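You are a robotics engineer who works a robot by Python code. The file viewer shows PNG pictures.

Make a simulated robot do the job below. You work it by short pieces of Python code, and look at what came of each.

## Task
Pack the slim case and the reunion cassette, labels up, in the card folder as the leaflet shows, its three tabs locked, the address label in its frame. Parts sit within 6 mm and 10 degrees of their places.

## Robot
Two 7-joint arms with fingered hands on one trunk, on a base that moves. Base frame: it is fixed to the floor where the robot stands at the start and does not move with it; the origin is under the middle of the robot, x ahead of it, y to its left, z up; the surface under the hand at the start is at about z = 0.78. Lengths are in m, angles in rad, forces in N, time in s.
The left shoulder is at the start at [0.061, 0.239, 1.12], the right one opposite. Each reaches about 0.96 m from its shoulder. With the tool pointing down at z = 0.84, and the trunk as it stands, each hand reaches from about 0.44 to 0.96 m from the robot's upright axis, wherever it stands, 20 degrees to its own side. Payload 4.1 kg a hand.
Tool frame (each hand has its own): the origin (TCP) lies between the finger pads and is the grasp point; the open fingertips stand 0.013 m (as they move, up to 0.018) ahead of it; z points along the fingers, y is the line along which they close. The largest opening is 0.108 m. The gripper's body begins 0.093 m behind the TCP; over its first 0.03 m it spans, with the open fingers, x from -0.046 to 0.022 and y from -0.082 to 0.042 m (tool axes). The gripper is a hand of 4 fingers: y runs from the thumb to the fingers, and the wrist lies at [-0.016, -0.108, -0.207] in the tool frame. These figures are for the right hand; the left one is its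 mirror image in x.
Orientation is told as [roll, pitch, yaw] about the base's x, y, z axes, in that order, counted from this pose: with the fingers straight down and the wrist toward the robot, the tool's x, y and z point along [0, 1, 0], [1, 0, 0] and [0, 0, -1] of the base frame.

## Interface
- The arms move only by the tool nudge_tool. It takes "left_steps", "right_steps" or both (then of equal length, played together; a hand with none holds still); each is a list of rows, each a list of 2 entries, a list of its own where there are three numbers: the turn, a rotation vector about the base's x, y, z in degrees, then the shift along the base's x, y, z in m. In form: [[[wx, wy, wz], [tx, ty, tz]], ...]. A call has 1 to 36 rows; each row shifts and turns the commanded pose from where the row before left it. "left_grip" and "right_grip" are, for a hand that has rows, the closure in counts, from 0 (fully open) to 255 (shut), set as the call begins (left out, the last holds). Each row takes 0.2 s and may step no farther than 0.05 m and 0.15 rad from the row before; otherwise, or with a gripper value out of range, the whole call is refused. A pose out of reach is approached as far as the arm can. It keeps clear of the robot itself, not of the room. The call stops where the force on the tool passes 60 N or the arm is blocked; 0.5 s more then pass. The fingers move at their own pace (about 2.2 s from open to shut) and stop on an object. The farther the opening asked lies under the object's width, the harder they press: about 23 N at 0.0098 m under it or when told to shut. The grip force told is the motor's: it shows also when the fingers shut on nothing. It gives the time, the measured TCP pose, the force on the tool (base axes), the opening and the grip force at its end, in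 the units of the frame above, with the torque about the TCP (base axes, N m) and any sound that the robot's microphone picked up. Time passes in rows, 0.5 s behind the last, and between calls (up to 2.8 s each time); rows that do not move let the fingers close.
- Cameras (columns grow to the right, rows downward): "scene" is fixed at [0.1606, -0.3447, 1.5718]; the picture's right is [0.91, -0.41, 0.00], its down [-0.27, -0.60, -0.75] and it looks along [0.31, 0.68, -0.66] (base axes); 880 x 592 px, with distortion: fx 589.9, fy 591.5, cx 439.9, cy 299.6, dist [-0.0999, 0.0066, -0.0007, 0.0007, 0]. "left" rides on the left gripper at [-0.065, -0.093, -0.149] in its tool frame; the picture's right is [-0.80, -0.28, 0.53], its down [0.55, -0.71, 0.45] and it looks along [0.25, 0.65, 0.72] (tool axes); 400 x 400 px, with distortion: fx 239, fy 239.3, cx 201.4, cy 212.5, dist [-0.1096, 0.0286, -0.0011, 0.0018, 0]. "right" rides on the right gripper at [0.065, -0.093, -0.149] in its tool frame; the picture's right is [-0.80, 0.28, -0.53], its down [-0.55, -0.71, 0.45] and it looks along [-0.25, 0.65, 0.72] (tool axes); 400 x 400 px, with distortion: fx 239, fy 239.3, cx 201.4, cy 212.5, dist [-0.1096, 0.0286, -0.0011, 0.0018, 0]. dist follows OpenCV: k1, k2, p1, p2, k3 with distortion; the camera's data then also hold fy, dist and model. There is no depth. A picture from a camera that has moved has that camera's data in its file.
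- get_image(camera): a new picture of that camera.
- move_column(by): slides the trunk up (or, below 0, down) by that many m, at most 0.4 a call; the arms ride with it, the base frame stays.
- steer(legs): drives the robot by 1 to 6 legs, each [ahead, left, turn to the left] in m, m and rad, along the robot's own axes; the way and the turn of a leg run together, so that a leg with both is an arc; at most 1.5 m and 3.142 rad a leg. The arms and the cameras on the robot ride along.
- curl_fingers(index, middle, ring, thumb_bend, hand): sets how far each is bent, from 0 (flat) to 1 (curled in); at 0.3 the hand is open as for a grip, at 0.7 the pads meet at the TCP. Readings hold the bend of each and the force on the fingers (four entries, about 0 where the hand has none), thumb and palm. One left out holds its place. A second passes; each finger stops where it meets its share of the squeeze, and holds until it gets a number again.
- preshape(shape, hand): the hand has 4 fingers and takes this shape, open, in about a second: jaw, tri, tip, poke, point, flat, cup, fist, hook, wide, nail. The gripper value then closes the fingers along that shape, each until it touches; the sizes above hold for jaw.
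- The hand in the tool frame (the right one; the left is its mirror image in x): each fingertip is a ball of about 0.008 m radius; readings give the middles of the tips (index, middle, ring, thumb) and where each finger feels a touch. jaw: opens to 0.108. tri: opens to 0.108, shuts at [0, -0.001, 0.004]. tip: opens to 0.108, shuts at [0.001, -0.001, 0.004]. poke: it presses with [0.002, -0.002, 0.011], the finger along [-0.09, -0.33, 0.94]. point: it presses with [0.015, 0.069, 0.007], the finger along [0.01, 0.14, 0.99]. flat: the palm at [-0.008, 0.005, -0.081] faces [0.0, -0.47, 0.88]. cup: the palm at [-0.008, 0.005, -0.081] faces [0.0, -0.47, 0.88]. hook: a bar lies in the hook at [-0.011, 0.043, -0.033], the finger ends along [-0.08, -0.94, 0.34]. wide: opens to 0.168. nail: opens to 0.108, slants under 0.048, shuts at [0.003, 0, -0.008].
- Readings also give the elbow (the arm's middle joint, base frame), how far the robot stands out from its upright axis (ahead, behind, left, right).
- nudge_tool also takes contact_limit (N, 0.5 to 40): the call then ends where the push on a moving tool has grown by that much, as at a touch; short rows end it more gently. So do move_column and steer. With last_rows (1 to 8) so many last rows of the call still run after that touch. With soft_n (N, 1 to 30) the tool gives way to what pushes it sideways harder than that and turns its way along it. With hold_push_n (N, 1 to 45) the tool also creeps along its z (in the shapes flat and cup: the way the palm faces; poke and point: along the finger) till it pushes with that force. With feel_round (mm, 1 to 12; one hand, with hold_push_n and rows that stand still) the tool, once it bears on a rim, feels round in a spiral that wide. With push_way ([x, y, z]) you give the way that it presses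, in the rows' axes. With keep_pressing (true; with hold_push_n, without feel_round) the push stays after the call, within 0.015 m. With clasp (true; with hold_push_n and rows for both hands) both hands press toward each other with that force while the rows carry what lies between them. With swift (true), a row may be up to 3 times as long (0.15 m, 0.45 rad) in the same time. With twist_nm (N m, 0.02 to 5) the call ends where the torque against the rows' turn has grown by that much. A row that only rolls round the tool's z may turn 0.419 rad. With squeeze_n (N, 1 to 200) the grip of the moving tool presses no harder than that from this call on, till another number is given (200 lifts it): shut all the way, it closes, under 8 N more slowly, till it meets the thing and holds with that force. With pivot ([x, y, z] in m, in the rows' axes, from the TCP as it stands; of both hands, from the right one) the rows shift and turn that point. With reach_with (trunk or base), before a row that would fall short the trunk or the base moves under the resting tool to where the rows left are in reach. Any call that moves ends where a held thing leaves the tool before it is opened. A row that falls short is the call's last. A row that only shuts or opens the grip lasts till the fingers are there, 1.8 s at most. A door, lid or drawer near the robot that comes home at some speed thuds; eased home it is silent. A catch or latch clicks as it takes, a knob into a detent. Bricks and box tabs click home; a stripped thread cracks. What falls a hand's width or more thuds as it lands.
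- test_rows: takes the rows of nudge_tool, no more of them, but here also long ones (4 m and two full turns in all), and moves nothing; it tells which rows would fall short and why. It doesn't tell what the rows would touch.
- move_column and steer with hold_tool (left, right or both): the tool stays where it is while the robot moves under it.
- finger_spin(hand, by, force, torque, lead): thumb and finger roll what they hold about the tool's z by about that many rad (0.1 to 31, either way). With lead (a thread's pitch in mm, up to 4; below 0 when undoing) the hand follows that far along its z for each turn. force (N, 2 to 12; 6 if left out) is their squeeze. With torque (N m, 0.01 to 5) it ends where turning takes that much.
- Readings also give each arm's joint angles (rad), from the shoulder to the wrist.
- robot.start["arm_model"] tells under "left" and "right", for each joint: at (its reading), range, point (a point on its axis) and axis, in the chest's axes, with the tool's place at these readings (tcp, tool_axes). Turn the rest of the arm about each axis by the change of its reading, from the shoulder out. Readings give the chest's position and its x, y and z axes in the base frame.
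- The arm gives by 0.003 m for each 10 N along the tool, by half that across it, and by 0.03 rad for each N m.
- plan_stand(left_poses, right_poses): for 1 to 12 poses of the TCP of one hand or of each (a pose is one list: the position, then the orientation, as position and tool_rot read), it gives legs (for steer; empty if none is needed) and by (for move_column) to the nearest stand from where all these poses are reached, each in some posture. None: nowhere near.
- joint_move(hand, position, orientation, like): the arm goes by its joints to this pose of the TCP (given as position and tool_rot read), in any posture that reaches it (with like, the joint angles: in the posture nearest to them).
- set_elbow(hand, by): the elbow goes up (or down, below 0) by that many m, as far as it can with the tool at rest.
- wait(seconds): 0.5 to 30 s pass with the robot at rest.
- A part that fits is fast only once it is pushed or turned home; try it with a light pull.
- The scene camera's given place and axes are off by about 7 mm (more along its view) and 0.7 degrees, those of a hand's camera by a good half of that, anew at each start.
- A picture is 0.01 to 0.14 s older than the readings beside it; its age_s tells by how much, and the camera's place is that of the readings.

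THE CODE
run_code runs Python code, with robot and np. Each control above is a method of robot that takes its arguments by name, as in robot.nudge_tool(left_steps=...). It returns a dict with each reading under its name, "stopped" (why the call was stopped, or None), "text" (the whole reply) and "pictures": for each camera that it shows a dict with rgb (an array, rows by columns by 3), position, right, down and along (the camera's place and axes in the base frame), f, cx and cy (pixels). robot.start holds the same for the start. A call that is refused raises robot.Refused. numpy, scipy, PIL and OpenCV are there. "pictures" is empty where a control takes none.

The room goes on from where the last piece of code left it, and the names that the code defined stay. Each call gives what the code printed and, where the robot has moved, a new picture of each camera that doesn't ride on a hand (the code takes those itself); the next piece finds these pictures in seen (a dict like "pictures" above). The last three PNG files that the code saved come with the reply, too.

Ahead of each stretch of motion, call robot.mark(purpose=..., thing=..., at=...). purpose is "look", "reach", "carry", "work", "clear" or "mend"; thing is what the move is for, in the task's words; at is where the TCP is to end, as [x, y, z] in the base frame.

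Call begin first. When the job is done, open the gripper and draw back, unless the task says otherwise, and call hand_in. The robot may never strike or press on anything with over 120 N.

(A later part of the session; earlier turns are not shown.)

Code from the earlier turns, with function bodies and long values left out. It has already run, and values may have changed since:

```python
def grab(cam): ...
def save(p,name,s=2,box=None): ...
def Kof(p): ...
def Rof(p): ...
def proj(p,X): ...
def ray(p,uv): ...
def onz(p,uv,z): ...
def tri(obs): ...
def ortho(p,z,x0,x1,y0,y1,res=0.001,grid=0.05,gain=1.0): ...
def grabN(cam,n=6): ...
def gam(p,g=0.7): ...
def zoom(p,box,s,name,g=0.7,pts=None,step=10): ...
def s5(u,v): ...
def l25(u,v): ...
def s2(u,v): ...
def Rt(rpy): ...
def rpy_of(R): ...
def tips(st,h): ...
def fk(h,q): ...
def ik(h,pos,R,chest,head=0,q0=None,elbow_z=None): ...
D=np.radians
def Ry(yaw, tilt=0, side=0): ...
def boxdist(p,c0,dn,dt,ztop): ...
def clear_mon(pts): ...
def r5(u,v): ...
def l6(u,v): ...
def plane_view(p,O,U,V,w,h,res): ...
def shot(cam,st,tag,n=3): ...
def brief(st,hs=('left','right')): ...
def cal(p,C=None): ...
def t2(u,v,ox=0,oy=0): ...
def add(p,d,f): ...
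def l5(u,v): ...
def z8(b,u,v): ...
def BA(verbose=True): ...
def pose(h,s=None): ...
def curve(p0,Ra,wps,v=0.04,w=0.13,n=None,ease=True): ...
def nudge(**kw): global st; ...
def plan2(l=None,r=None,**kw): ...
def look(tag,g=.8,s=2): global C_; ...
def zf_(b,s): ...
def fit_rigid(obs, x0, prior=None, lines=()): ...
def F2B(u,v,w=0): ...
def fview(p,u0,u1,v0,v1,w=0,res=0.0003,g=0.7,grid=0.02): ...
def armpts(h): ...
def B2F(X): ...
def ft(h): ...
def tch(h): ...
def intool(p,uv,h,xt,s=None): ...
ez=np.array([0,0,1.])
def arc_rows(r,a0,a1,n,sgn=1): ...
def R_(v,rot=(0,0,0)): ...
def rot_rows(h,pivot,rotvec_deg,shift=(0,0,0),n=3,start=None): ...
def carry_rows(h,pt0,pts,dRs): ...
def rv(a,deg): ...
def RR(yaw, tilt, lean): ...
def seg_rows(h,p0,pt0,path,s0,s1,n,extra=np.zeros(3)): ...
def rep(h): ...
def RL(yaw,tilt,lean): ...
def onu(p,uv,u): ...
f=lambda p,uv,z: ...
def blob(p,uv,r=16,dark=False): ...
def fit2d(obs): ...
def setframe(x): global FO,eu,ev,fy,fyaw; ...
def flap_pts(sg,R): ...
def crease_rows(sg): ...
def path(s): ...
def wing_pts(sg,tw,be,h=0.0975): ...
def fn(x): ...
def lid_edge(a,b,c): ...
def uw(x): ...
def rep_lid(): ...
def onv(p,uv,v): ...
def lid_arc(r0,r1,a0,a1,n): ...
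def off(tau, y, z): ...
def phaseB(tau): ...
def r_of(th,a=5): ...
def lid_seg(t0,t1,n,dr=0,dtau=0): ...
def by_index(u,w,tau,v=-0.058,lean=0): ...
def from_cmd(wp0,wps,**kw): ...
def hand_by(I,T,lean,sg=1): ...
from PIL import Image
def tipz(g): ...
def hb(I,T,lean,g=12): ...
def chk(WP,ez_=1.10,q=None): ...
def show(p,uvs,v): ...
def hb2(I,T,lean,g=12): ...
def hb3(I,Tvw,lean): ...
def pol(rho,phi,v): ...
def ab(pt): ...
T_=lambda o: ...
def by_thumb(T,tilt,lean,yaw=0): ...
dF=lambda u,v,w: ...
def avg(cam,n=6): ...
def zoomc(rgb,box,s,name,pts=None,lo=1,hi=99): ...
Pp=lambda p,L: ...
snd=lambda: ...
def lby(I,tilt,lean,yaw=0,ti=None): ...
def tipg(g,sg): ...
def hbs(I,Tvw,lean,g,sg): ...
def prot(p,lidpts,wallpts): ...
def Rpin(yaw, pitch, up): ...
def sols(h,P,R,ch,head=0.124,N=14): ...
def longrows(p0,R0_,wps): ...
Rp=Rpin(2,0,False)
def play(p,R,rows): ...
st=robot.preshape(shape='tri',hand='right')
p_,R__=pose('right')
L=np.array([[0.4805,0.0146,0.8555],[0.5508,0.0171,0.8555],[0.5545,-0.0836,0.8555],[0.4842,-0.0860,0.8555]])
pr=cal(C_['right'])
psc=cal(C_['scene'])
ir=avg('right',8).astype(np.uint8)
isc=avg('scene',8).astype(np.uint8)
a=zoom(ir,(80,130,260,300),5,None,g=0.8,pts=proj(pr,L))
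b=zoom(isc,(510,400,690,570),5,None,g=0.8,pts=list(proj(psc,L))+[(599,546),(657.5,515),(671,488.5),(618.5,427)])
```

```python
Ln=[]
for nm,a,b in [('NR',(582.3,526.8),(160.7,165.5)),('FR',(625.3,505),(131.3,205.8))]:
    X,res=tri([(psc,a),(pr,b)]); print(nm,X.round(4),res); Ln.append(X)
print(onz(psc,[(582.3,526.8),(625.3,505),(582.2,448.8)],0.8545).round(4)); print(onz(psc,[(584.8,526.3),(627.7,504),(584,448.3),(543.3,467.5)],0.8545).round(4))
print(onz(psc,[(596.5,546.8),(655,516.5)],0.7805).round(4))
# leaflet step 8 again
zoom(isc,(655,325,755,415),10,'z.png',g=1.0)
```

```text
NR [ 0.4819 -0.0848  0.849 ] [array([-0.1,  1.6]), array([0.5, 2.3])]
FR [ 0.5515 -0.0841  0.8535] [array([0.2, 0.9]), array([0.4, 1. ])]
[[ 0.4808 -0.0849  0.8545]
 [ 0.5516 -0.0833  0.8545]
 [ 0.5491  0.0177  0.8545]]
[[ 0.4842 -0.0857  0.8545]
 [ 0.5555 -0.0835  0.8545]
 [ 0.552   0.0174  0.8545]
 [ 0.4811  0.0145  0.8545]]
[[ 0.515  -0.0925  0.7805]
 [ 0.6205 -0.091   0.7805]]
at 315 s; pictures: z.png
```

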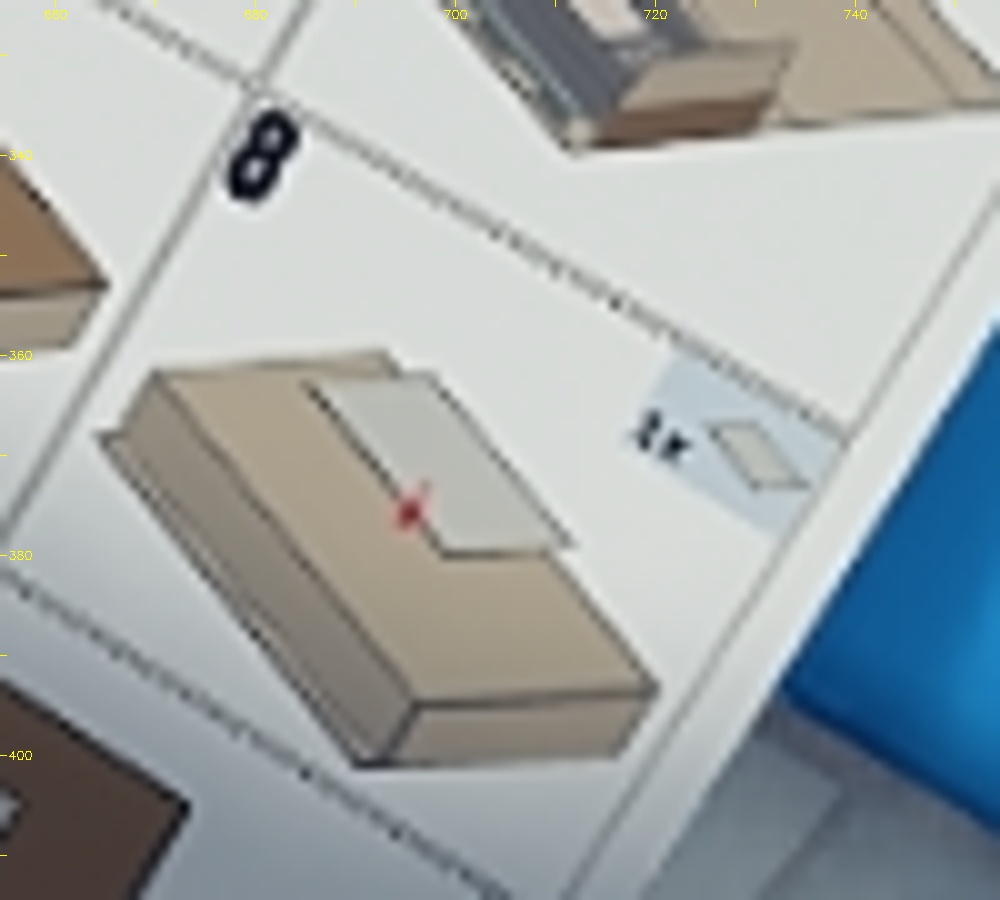

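```python
robot.mark(purpose='mend',thing='address label',at=[0.490,-0.0345,0.852])
p_,R__=pose('right')
Ppick=np.array([0.4902,-0.0345,0.8525])
rows=curve(p_,Rp,[([0.457,-0.028,0.897],None),([0.452,-0.034,0.866],None),([0.462,-0.035,0.8535],None),(Ppick,None)],v=0.018)
print(len(rows),[ (p.round(3).tolist()) for p,R in play(p_,Rp,rows)])
nudge(right_steps=rows,right_grip=195)
print(st['stopped'],st['right_position'],st['right_finger forces'],st['right_contact_force'],tips(st,'right').round(4).tolist())
look('atlabel2'); pr=cal(C_['right']); psc=cal(C_['scene'])
L=np.array([[0.4778,0.0152,0.852],[0.549,0.0175,0.8545],[0.5516,-0.0835,0.8545],[0.4808,-0.085,0.852]])
def shw(LL=None,bx=(90,190,260,330),bs=(500,415,640,555)):
    global pr,psc
    pr=cal(C_['right']); psc=cal(C_['scene']); LL=L if LL is None else LL
    a=zoom(C_['right']['rgb'],bx,6,None,g=0.8,pts=proj(pr,LL)); b=zoom(C_['scene']['rgb'],bs,6,None,g=0.8,pts=proj(psc,LL))
    Image.fromarray(np.hstack([a,b])).save('z.png')
shw()
```

```text
7 [[0.469, -0.023, 0.908], [0.457, -0.028, 0.897], [0.453, -0.032, 0.88], [0.453, -0.034, 0.862], [0.467, -0.035, 0.853], [0.482, -0.035, 0.853], [0.49, -0.034, 0.852]]
None [0.49, -0.0336, 0.8521] [0.1, 0.0, 0.0, 0.2, 0.0, 0.1] [0.4, 0.6, 0.1] [[0.4947, -0.0431, 0.8315], [0.4936, -0.0251, 0.8314], [0.4289, -0.0087, 0.8601], [0.4928, -0.0327, 0.8729]]
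at 317 s; pictures: scene, hands.png, z.png
```

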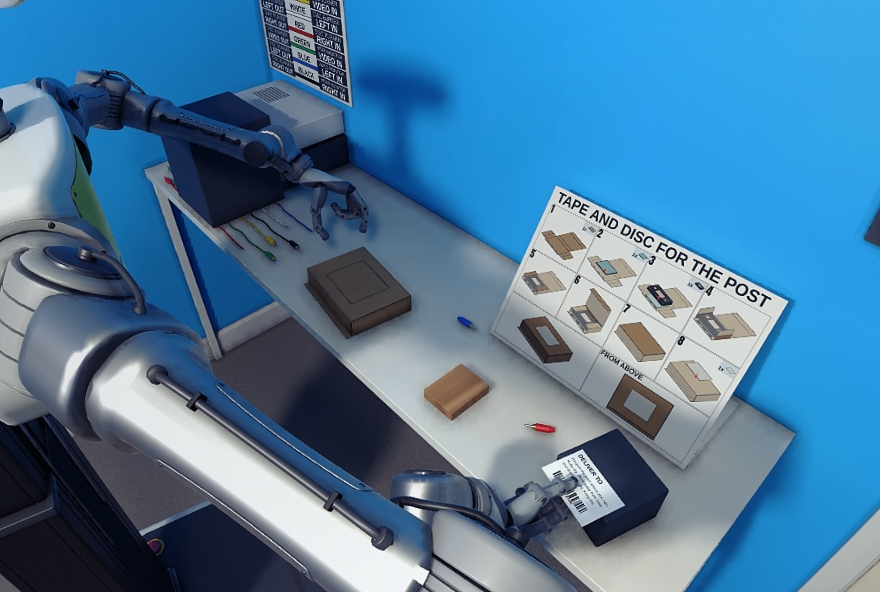

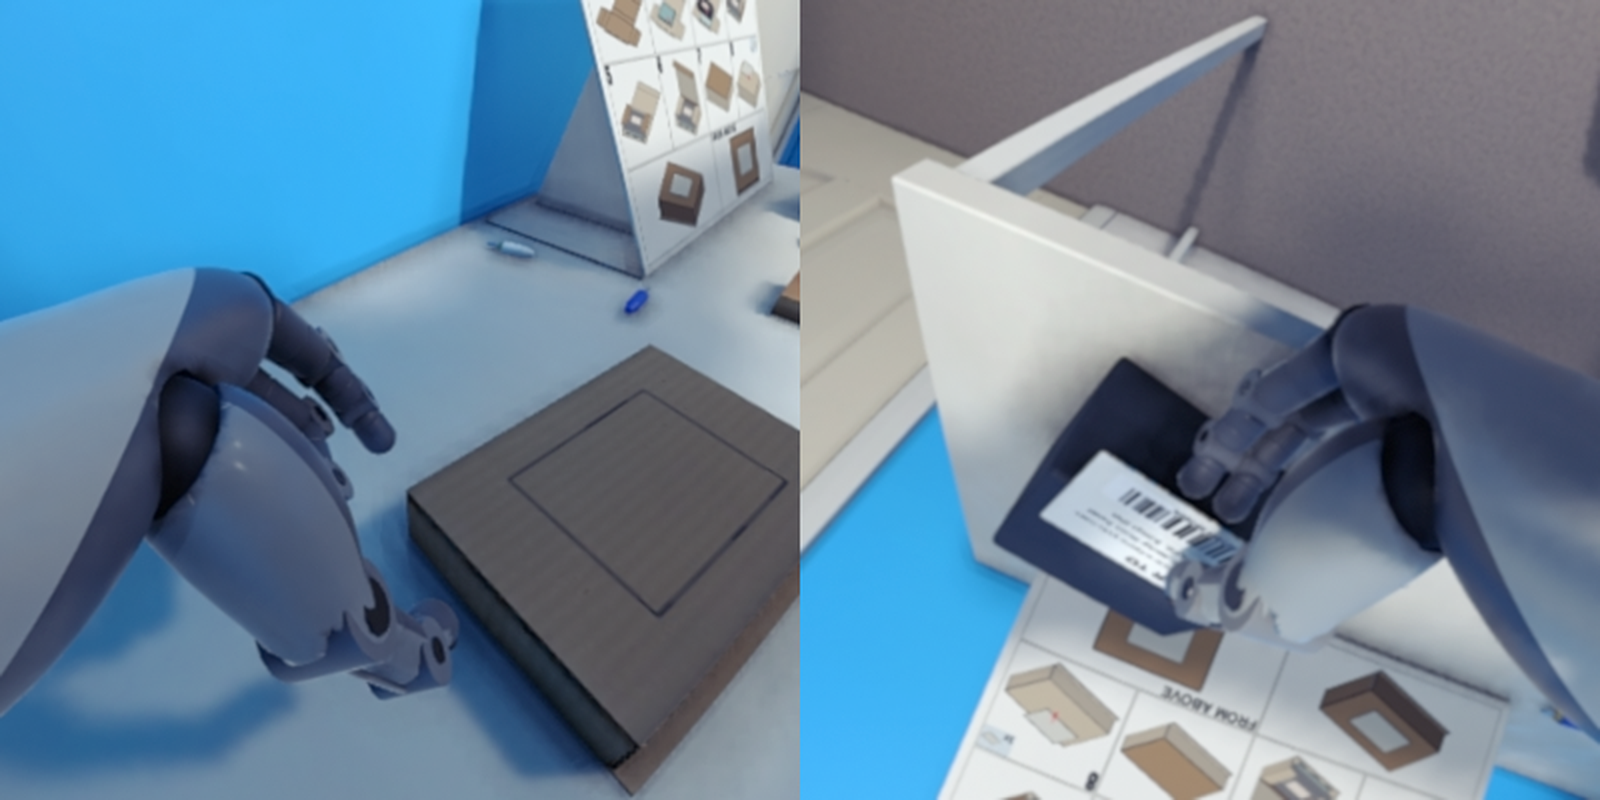

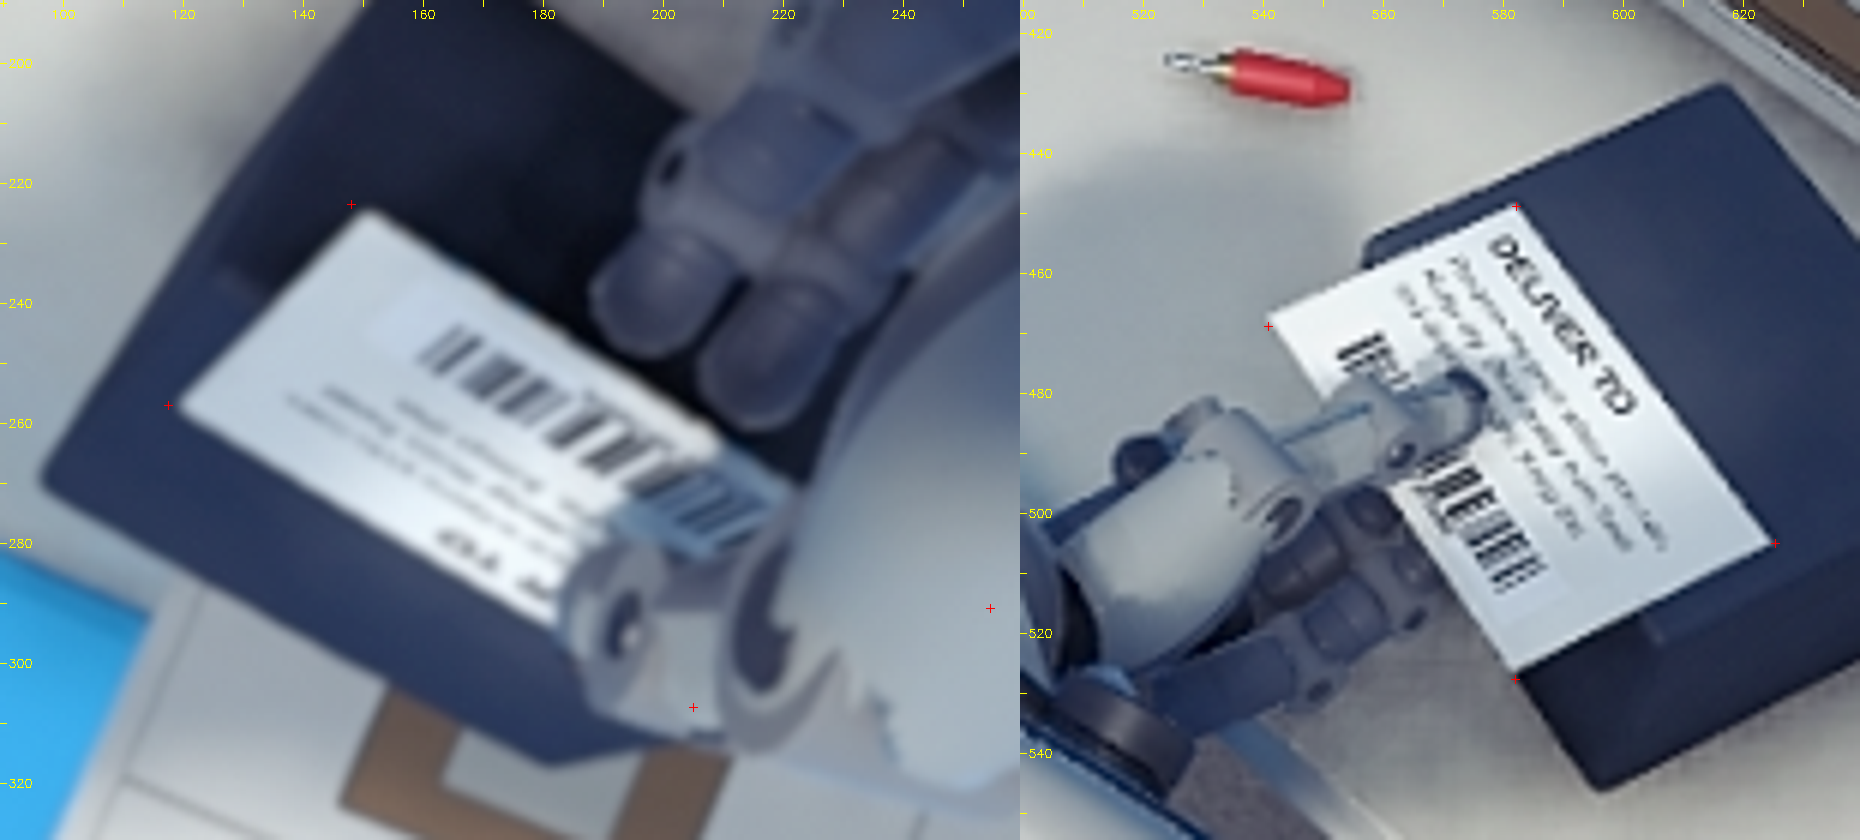

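```python
nudge(right_steps=[R_([0,0,0])],right_grip=255,squeeze_n=14)
def rr_():
    print(st['t'],st['stopped'],st['right_position'],'ff',st['right_finger forces'],'F',st.get('right_mean force'),st['right_contact_force'],'tips',st['right_fingertips'],'touch',st.get('right_touch'),snd())
rr_()
robot.mark(purpose='work',thing='address label',at=[0.535,-0.034,0.91])
ex=np.array([np.cos(D(2)),np.sin(D(2)),0]); 
p_,R__=pose('right'); PT=np.array([0,-0.002,0.004])   # pinch point in the tool
pin0=p_+Rp@PT; EDGE=pin0+ex*0.0185; EDGE[2]=0.854; print(pin0,EDGE)
def peel(a,phi,pitch,l0=0.0185):
    R=Rpin(2,pitch,False); pin=EDGE+ex*a+(l0+a)*(-ex*np.cos(D(phi))+ez*np.sin(D(phi)))
    return pin-R@PT,R
wps=[peel(0,ph,ph*0.5,0.0175) for ph in (20,40,55,70)]
rows=curve(p_,Rp,wps,v=0.006,w=0.09)
print(len(rows),robot.test_rows(right_steps=rows+longrows(*wps[-1],[peel(0.04,75,40)]))['text'])
nudge(right_steps=rows+[R_([0,0,0])]*2); rr_(); cmdR=wps[-1]
look('peel1'); shw(bx=(70,150,260,340),bs=(490,380,680,570))
```

```text
318.6 None [0.4896, -0.0338, 0.8525] ff [1.8, 1.1, 0.1, 0.0, 4.1, 0.0] F [0.04, 0.1, 0.46] [1.0, -0.1, 0.9] tips [[0.0096, 0.004, 0.0055], [-0.0092, 0.0045, 0.0044], [-0.0269, -0.0081, -0.0602], [0.001, -0.0105, 0.0038]] touch [[0.0093, -0.0019, 0.0035], [-0.0096, -0.0021, 0.0029], None, [0.0009, -0.0035, 0.0052]] []
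[ 0.49359756 -0.0336604   0.8545    ] [ 0.51208629 -0.03301476  0.854     ]
8 every row is in reach
right fingertips at the last pose, as now bent (base frame): [[0.535, -0.042, 0.905], [0.534, -0.024, 0.905], [0.492, -0.008, 0.956], [0.543, -0.034, 0.916]]
321.1 None [0.4979, -0.0341, 0.8704] ff [13.1, 9.2, 0.0, 0.1, 11.9, 0.0] F [-10.83, 0.06, -2.17] [-11.2, 1.0, -1.8] tips [[0.0101, 0.0043, 0.0052], [-0.0092, 0.0045, 0.0044], [-0.0282, -0.0036, -0.0716], [0.001, -0.0071, 0.0025]] touch [[0.0099, 0.0003, 0.0061], [-0.0086, -0.0008, 0.005], None, [0.0011, -0.0016, 0.0017]] []
at 321 s; pictures: scene, hands.png
```

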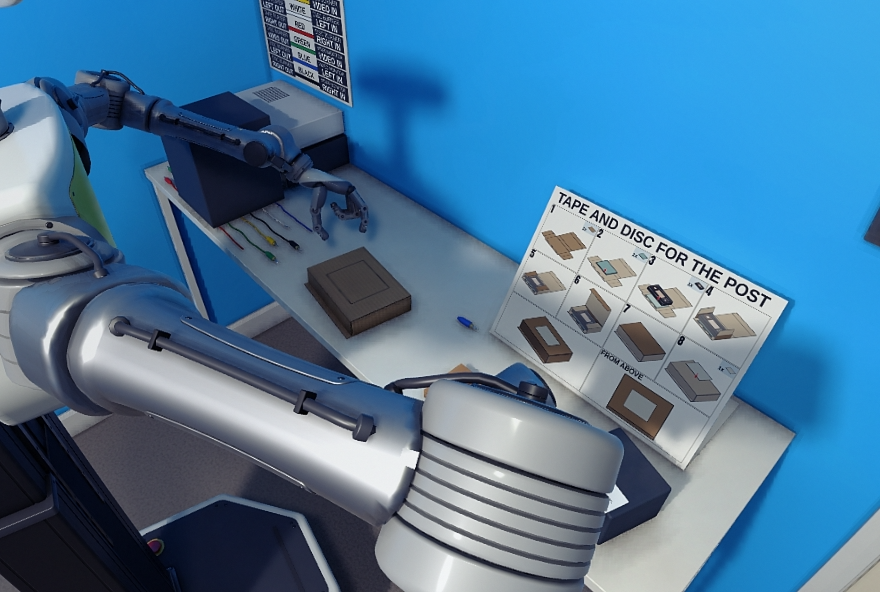

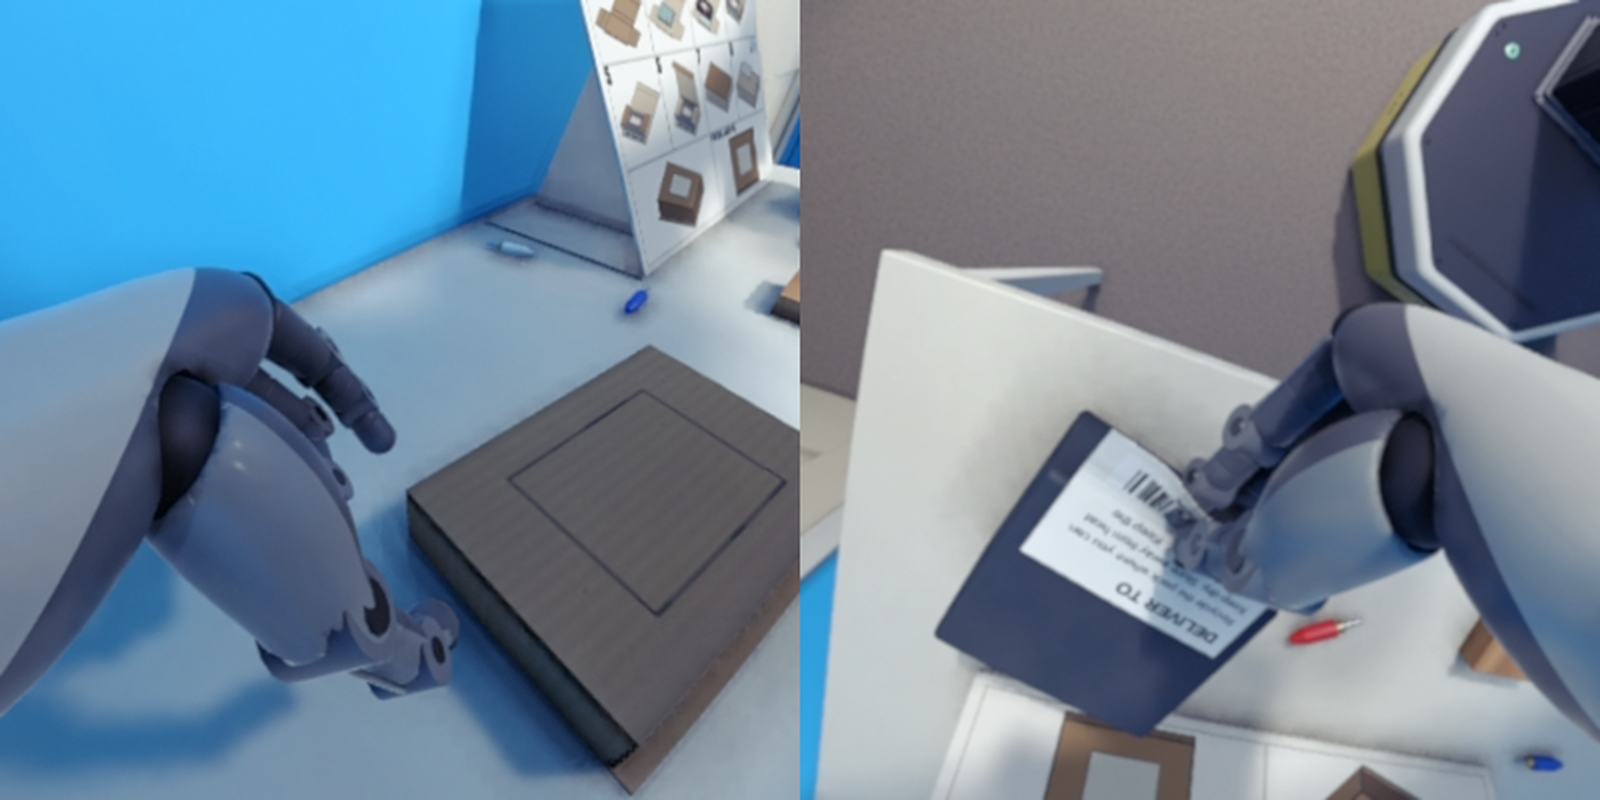

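```python
pr=cal(C_['right']); psc=cal(C_['scene'])
ir=avg('right',8).astype(np.uint8); isc=avg('scene',8).astype(np.uint8)
zoom(ir,(100,195,260,345),8,'z.png',g=1.0,pts=proj(pr,L))
zoom(isc,(580,410,700,560),6,'zs.png',g=0.8,pts=[(599,546),(657.5,515),(671,488.5),(618.5,427),(627.7,504),(625.3,505),(668.3,490.5)])
print(onz(pr,[(109.7,274.5),(207,329)],0.8545).round(4))
```

```text
[[ 0.5569 -0.0833  0.8545]
 [ 0.5547  0.0223  0.8545]]
at 321 s; pictures: z.png, zs.png
```

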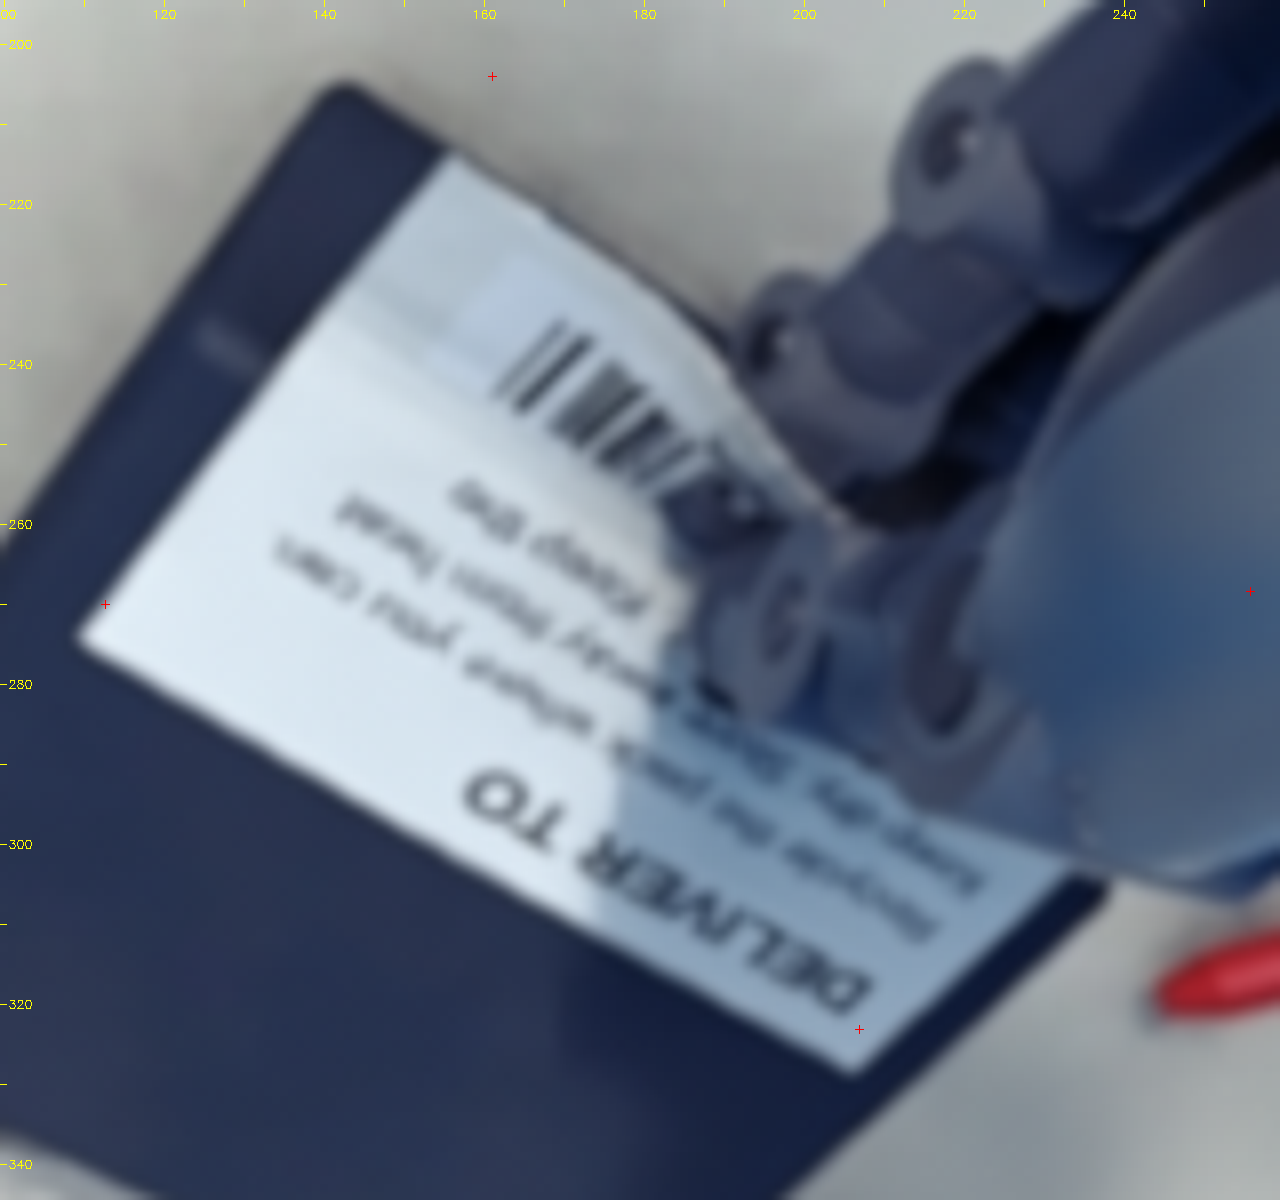

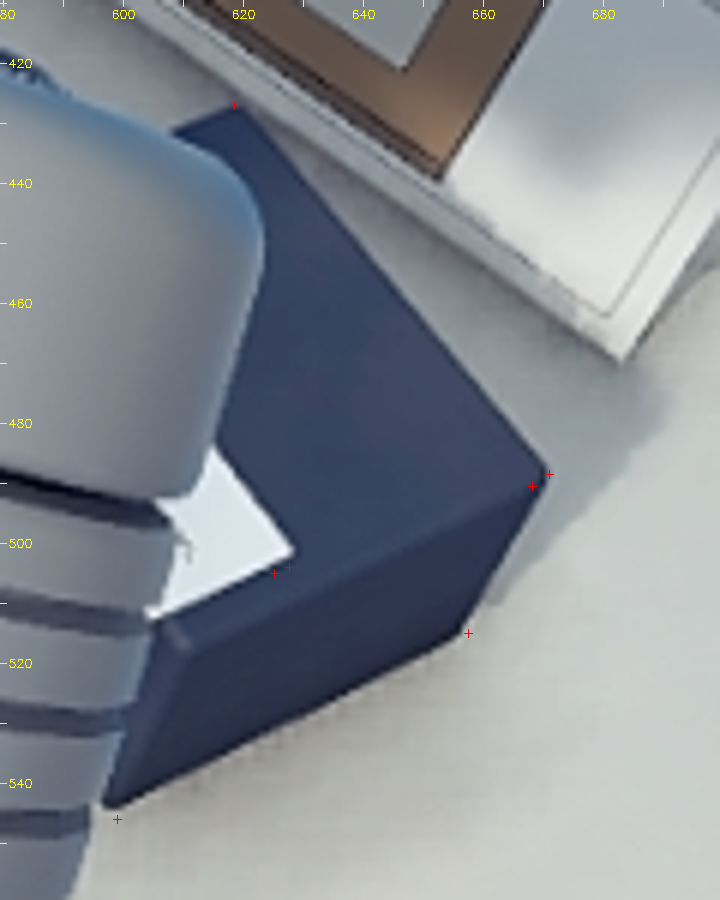

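```python
def stepR(d,rot=(0,0,0),n=1,still=2,**kw):
    nudge(right_steps=[R_(np.array(d)/1000/n,np.array(rot,float)/n)]*n+[R_([0,0,0])]*still,**kw); rr_(); print('   M',st['right_moment'])
stepR((-6.5,0,0.5),n=2)
look('peel2'); pr=cal(C_['right']); psc=cal(C_['scene'])
a=zoom(C_['right']['rgb'],(100,195,260,345),6,None,g=1.0); b=zoom(C_['scene']['rgb'],(580,410,700,560),6,None,g=0.8,pts=[(596.5,546.8),(655,516.5),(625.3,505),(668.3,490.5)])
Image.fromarray(np.hstack([a,b])).save('z.png')
```

```text
322.4 None [0.4958, -0.0344, 0.8684] ff [10.4, 7.5, 0.1, 0.0, 10.8, 0.0] F [-2.66, 0.95, -8.07] [-2.3, 0.6, -8.9] tips [[0.0101, 0.0043, 0.0052], [-0.0092, 0.0045, 0.0044], [-0.0282, -0.0036, -0.0716], [0.0005, -0.0071, 0.003]] touch [[0.0105, 0.0002, 0.0067], [-0.0093, -0.001, 0.005], None, [0.0004, -0.0021, 0.002]] []
   M [0.04, 0.1, -0.02]
at 322 s; pictures: scene, hands.png, z.png
```

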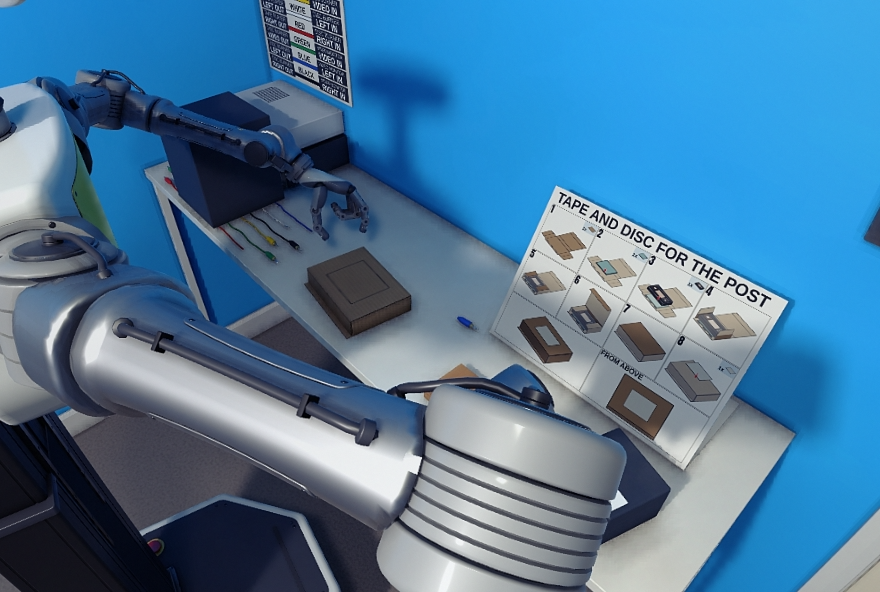

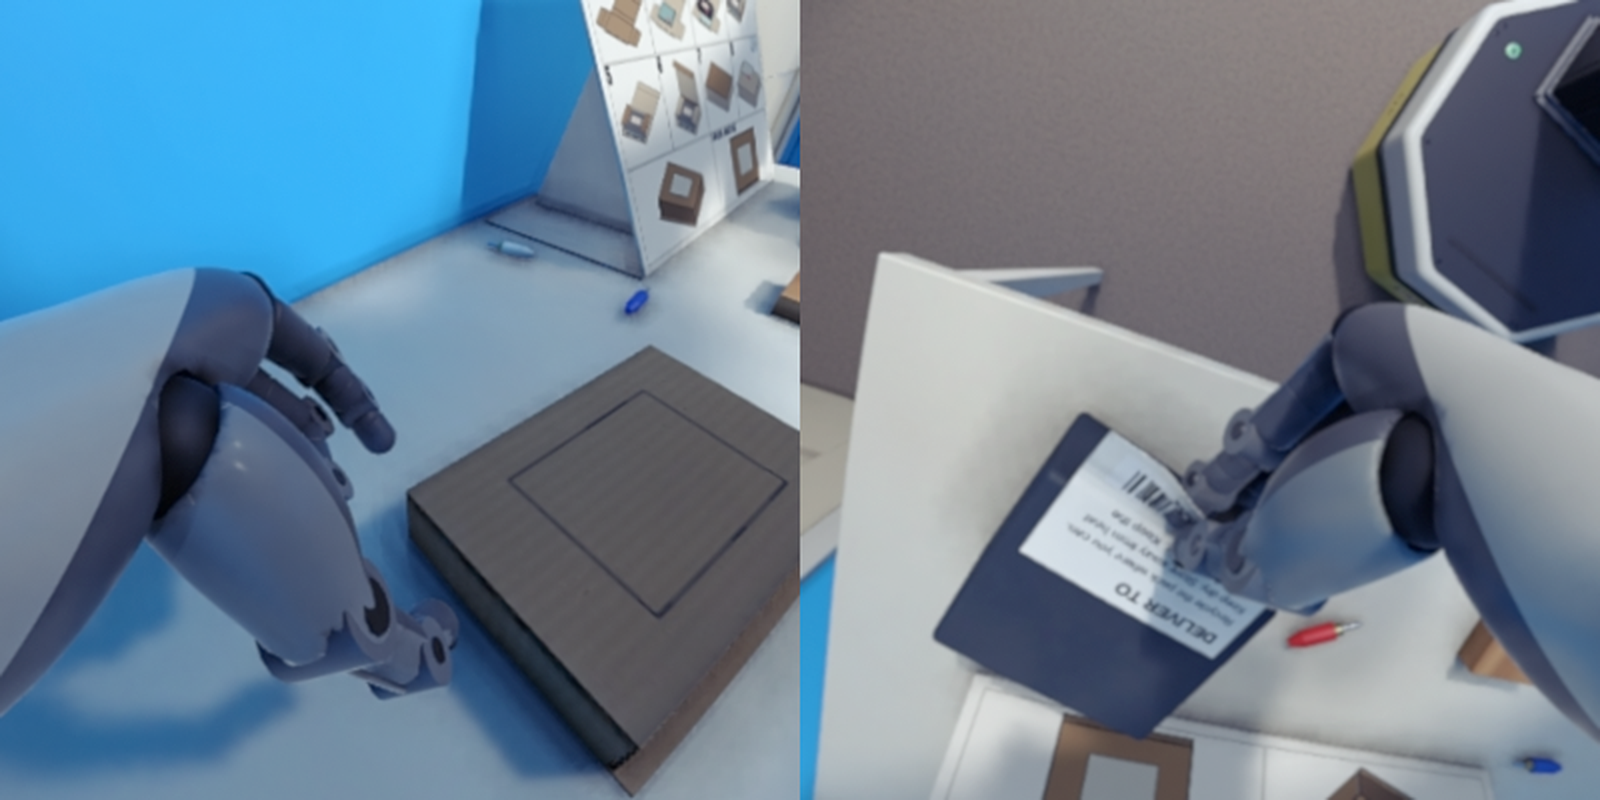

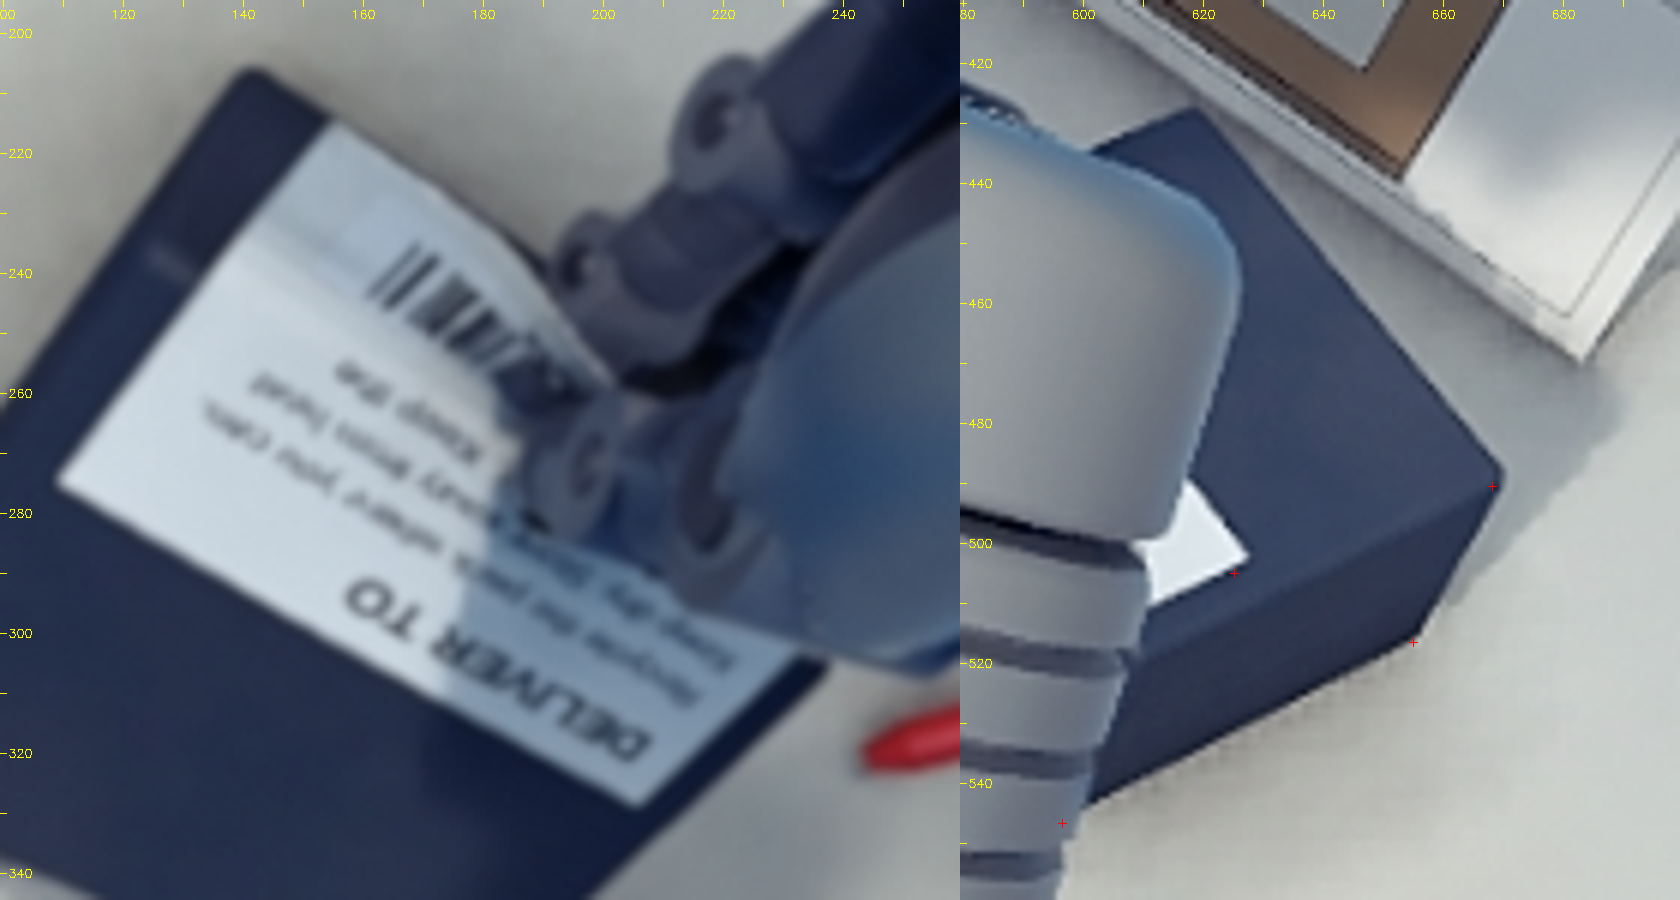

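```python
cmdR=(cmdR[0]+np.array([-0.0065,0,0.0005]),cmdR[1])
EDGE=np.array([0.4985,-0.0335,0.854])
wps=[peel(0,80,30,0.0105),peel(0,45,17,0.010),peel(0,5,2,0.0095)]
print([w[0].round(4) for w in wps],cmdR[0].round(4))
rows=from_cmd(cmdR,wps,v=0.004,w=0.1)
nudge(right_steps=rows+[R_([0,0,0])]*2); rr_(); cmdR=wps[-1]
look('peel3'); shw()
```

```text
[array([ 0.4922, -0.0337,  0.8646]), array([ 0.487 , -0.0339,  0.8603]), array([ 0.485, -0.034,  0.853])] [ 0.4952 -0.0334  0.8716]
324.9 None [0.4886, -0.0331, 0.8535] ff [7.3, 5.2, 0.1, 0.0, 11.4, 0.0] F [6.27, -0.43, -1.28] [6.9, 0.2, -0.5] tips [[0.0098, 0.0035, 0.0055], [-0.0094, 0.0029, 0.0042], [-0.0282, -0.0036, -0.0716], [0.0005, -0.0071, 0.003]] touch [[0.0102, -0.0015, 0.005], [-0.0089, -0.002, 0.0041], None, [0.0008, -0.0029, 0.0031]] []
at 325 s; pictures: scene, hands.png, z.png
```

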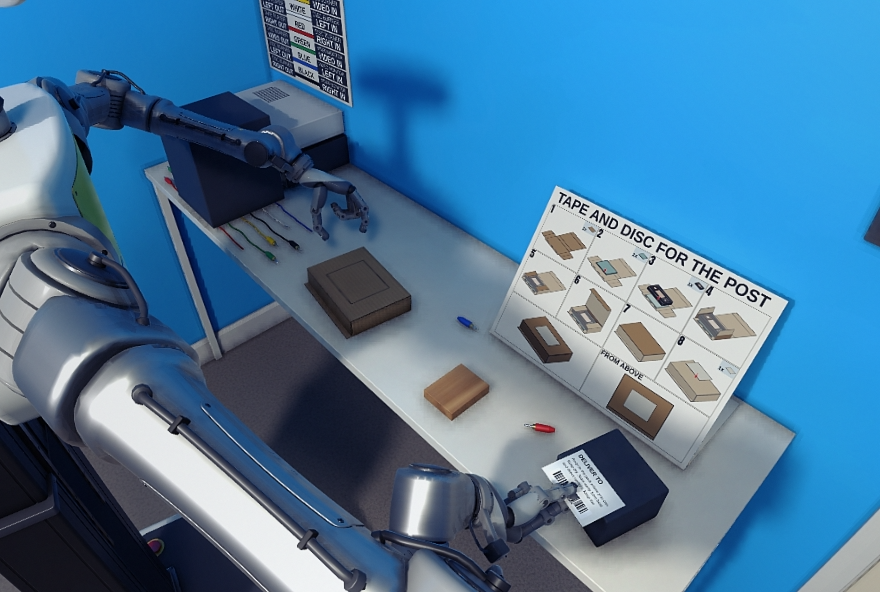

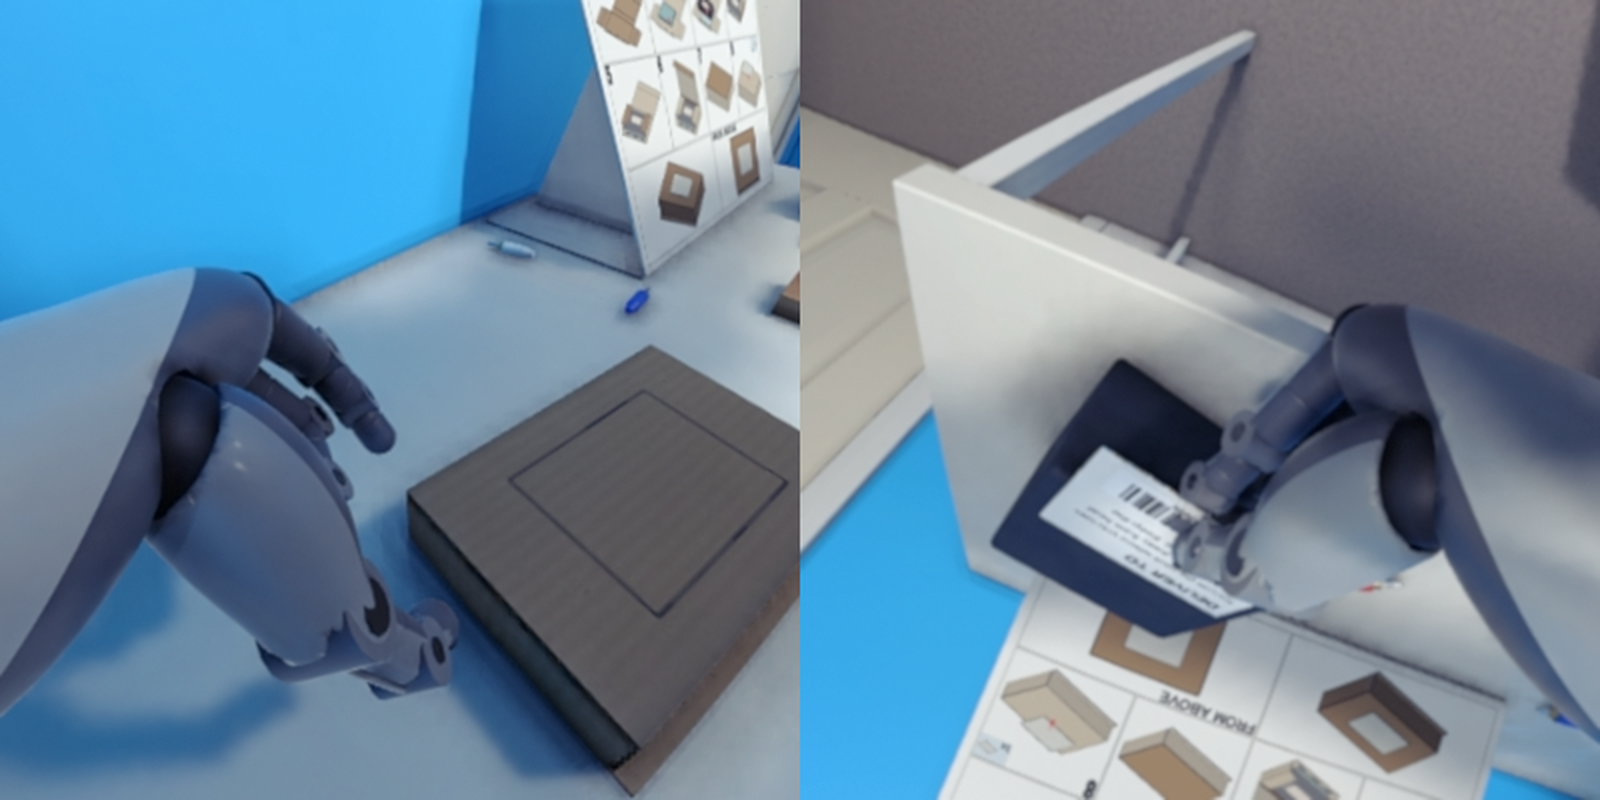

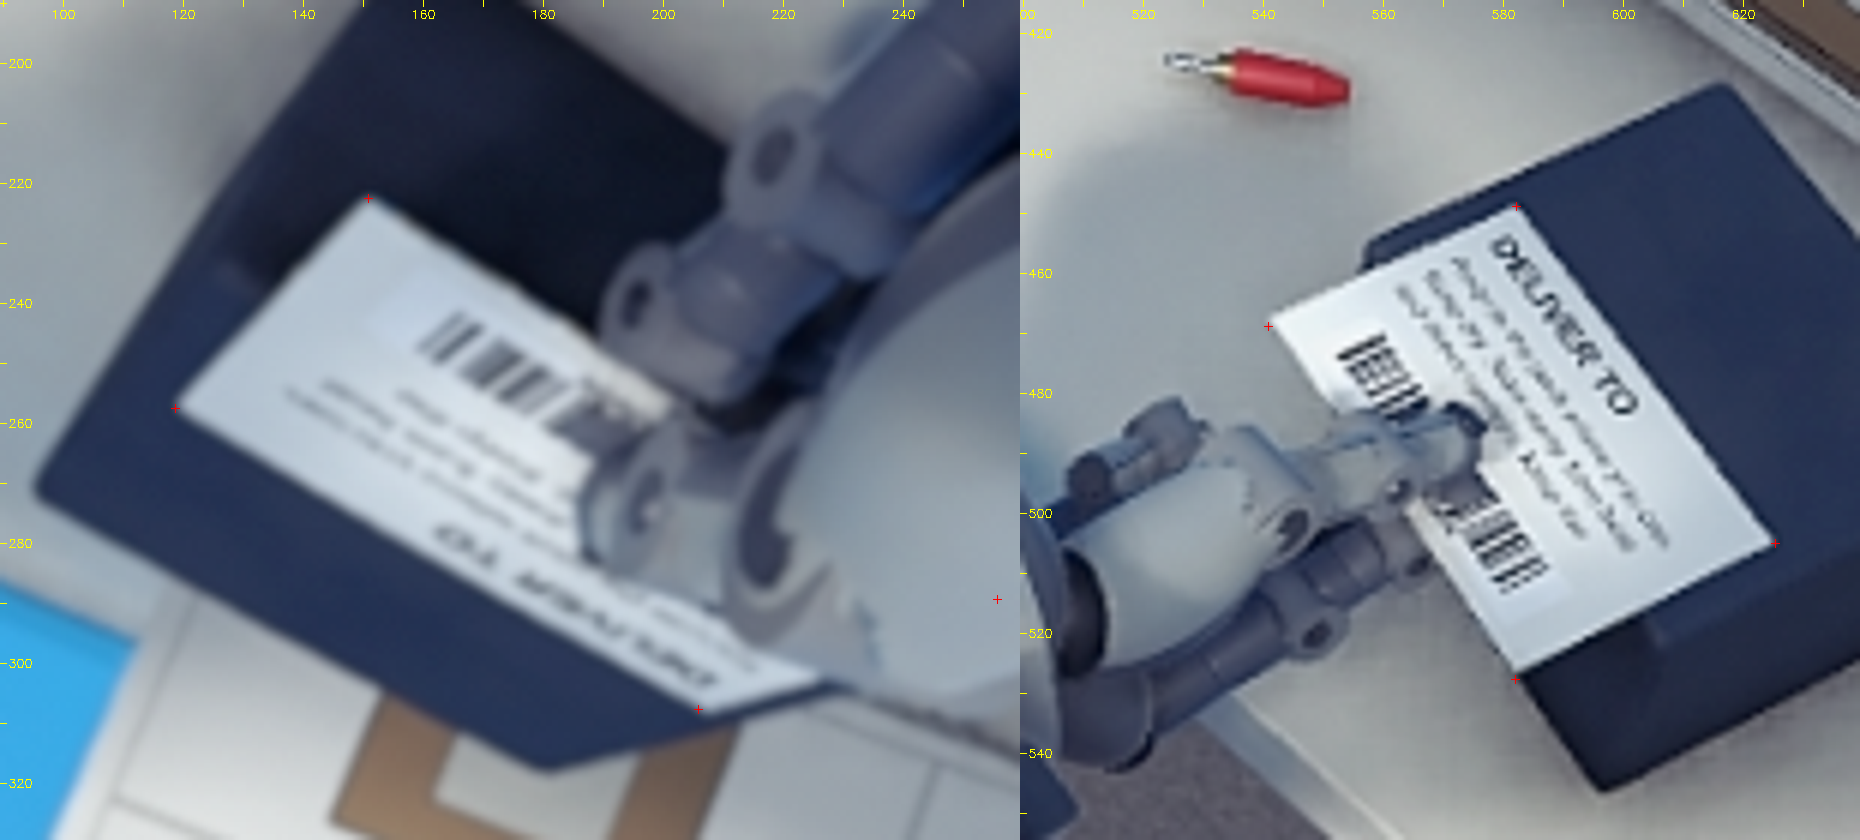

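```python
stepR((-2.5,0,0))
if st['right_mean force'][0]>7: stepR((-2.5,0,0))
look('pull1'); shw()
```

```text
326.0 None [0.4882, -0.0331, 0.8538] ff [7.1, 5.1, 0.0, 0.0, 10.4, 0.1] F [10.01, -0.3, -2.32] [10.8, -0.3, -2.6] tips [[0.0098, 0.0035, 0.0055], [-0.0094, 0.0029, 0.0042], [-0.0282, -0.0036, -0.0716], [0.0005, -0.0071, 0.003]] touch [[0.0094, -0.0024, 0.0054], [-0.0087, -0.0029, 0.0043], None, [0.0015, -0.0033, 0.0035]] []
   M [0.02, 0.05, 0.02]
327.1 None [0.4871, -0.0348, 0.8545] ff [6.9, 4.9, 0.0, 0.0, 10.4, 0.1] F [11.55, 0.13, -2.26] [10.5, -0.6, -2.3] tips [[0.0098, 0.0035, 0.0055], [-0.0094, 0.0029, 0.0042], [-0.0282, -0.0036, -0.0716], [0.0005, -0.0071, 0.003]] touch [[0.0104, -0.0019, 0.0056], [-0.0082, -0.0025, 0.004], None, [0.0008, -0.0023, 0.0036]] []
   M [0.0, 0.05, 0.02]
at 327 s; pictures: scene, hands.png, z.png
```

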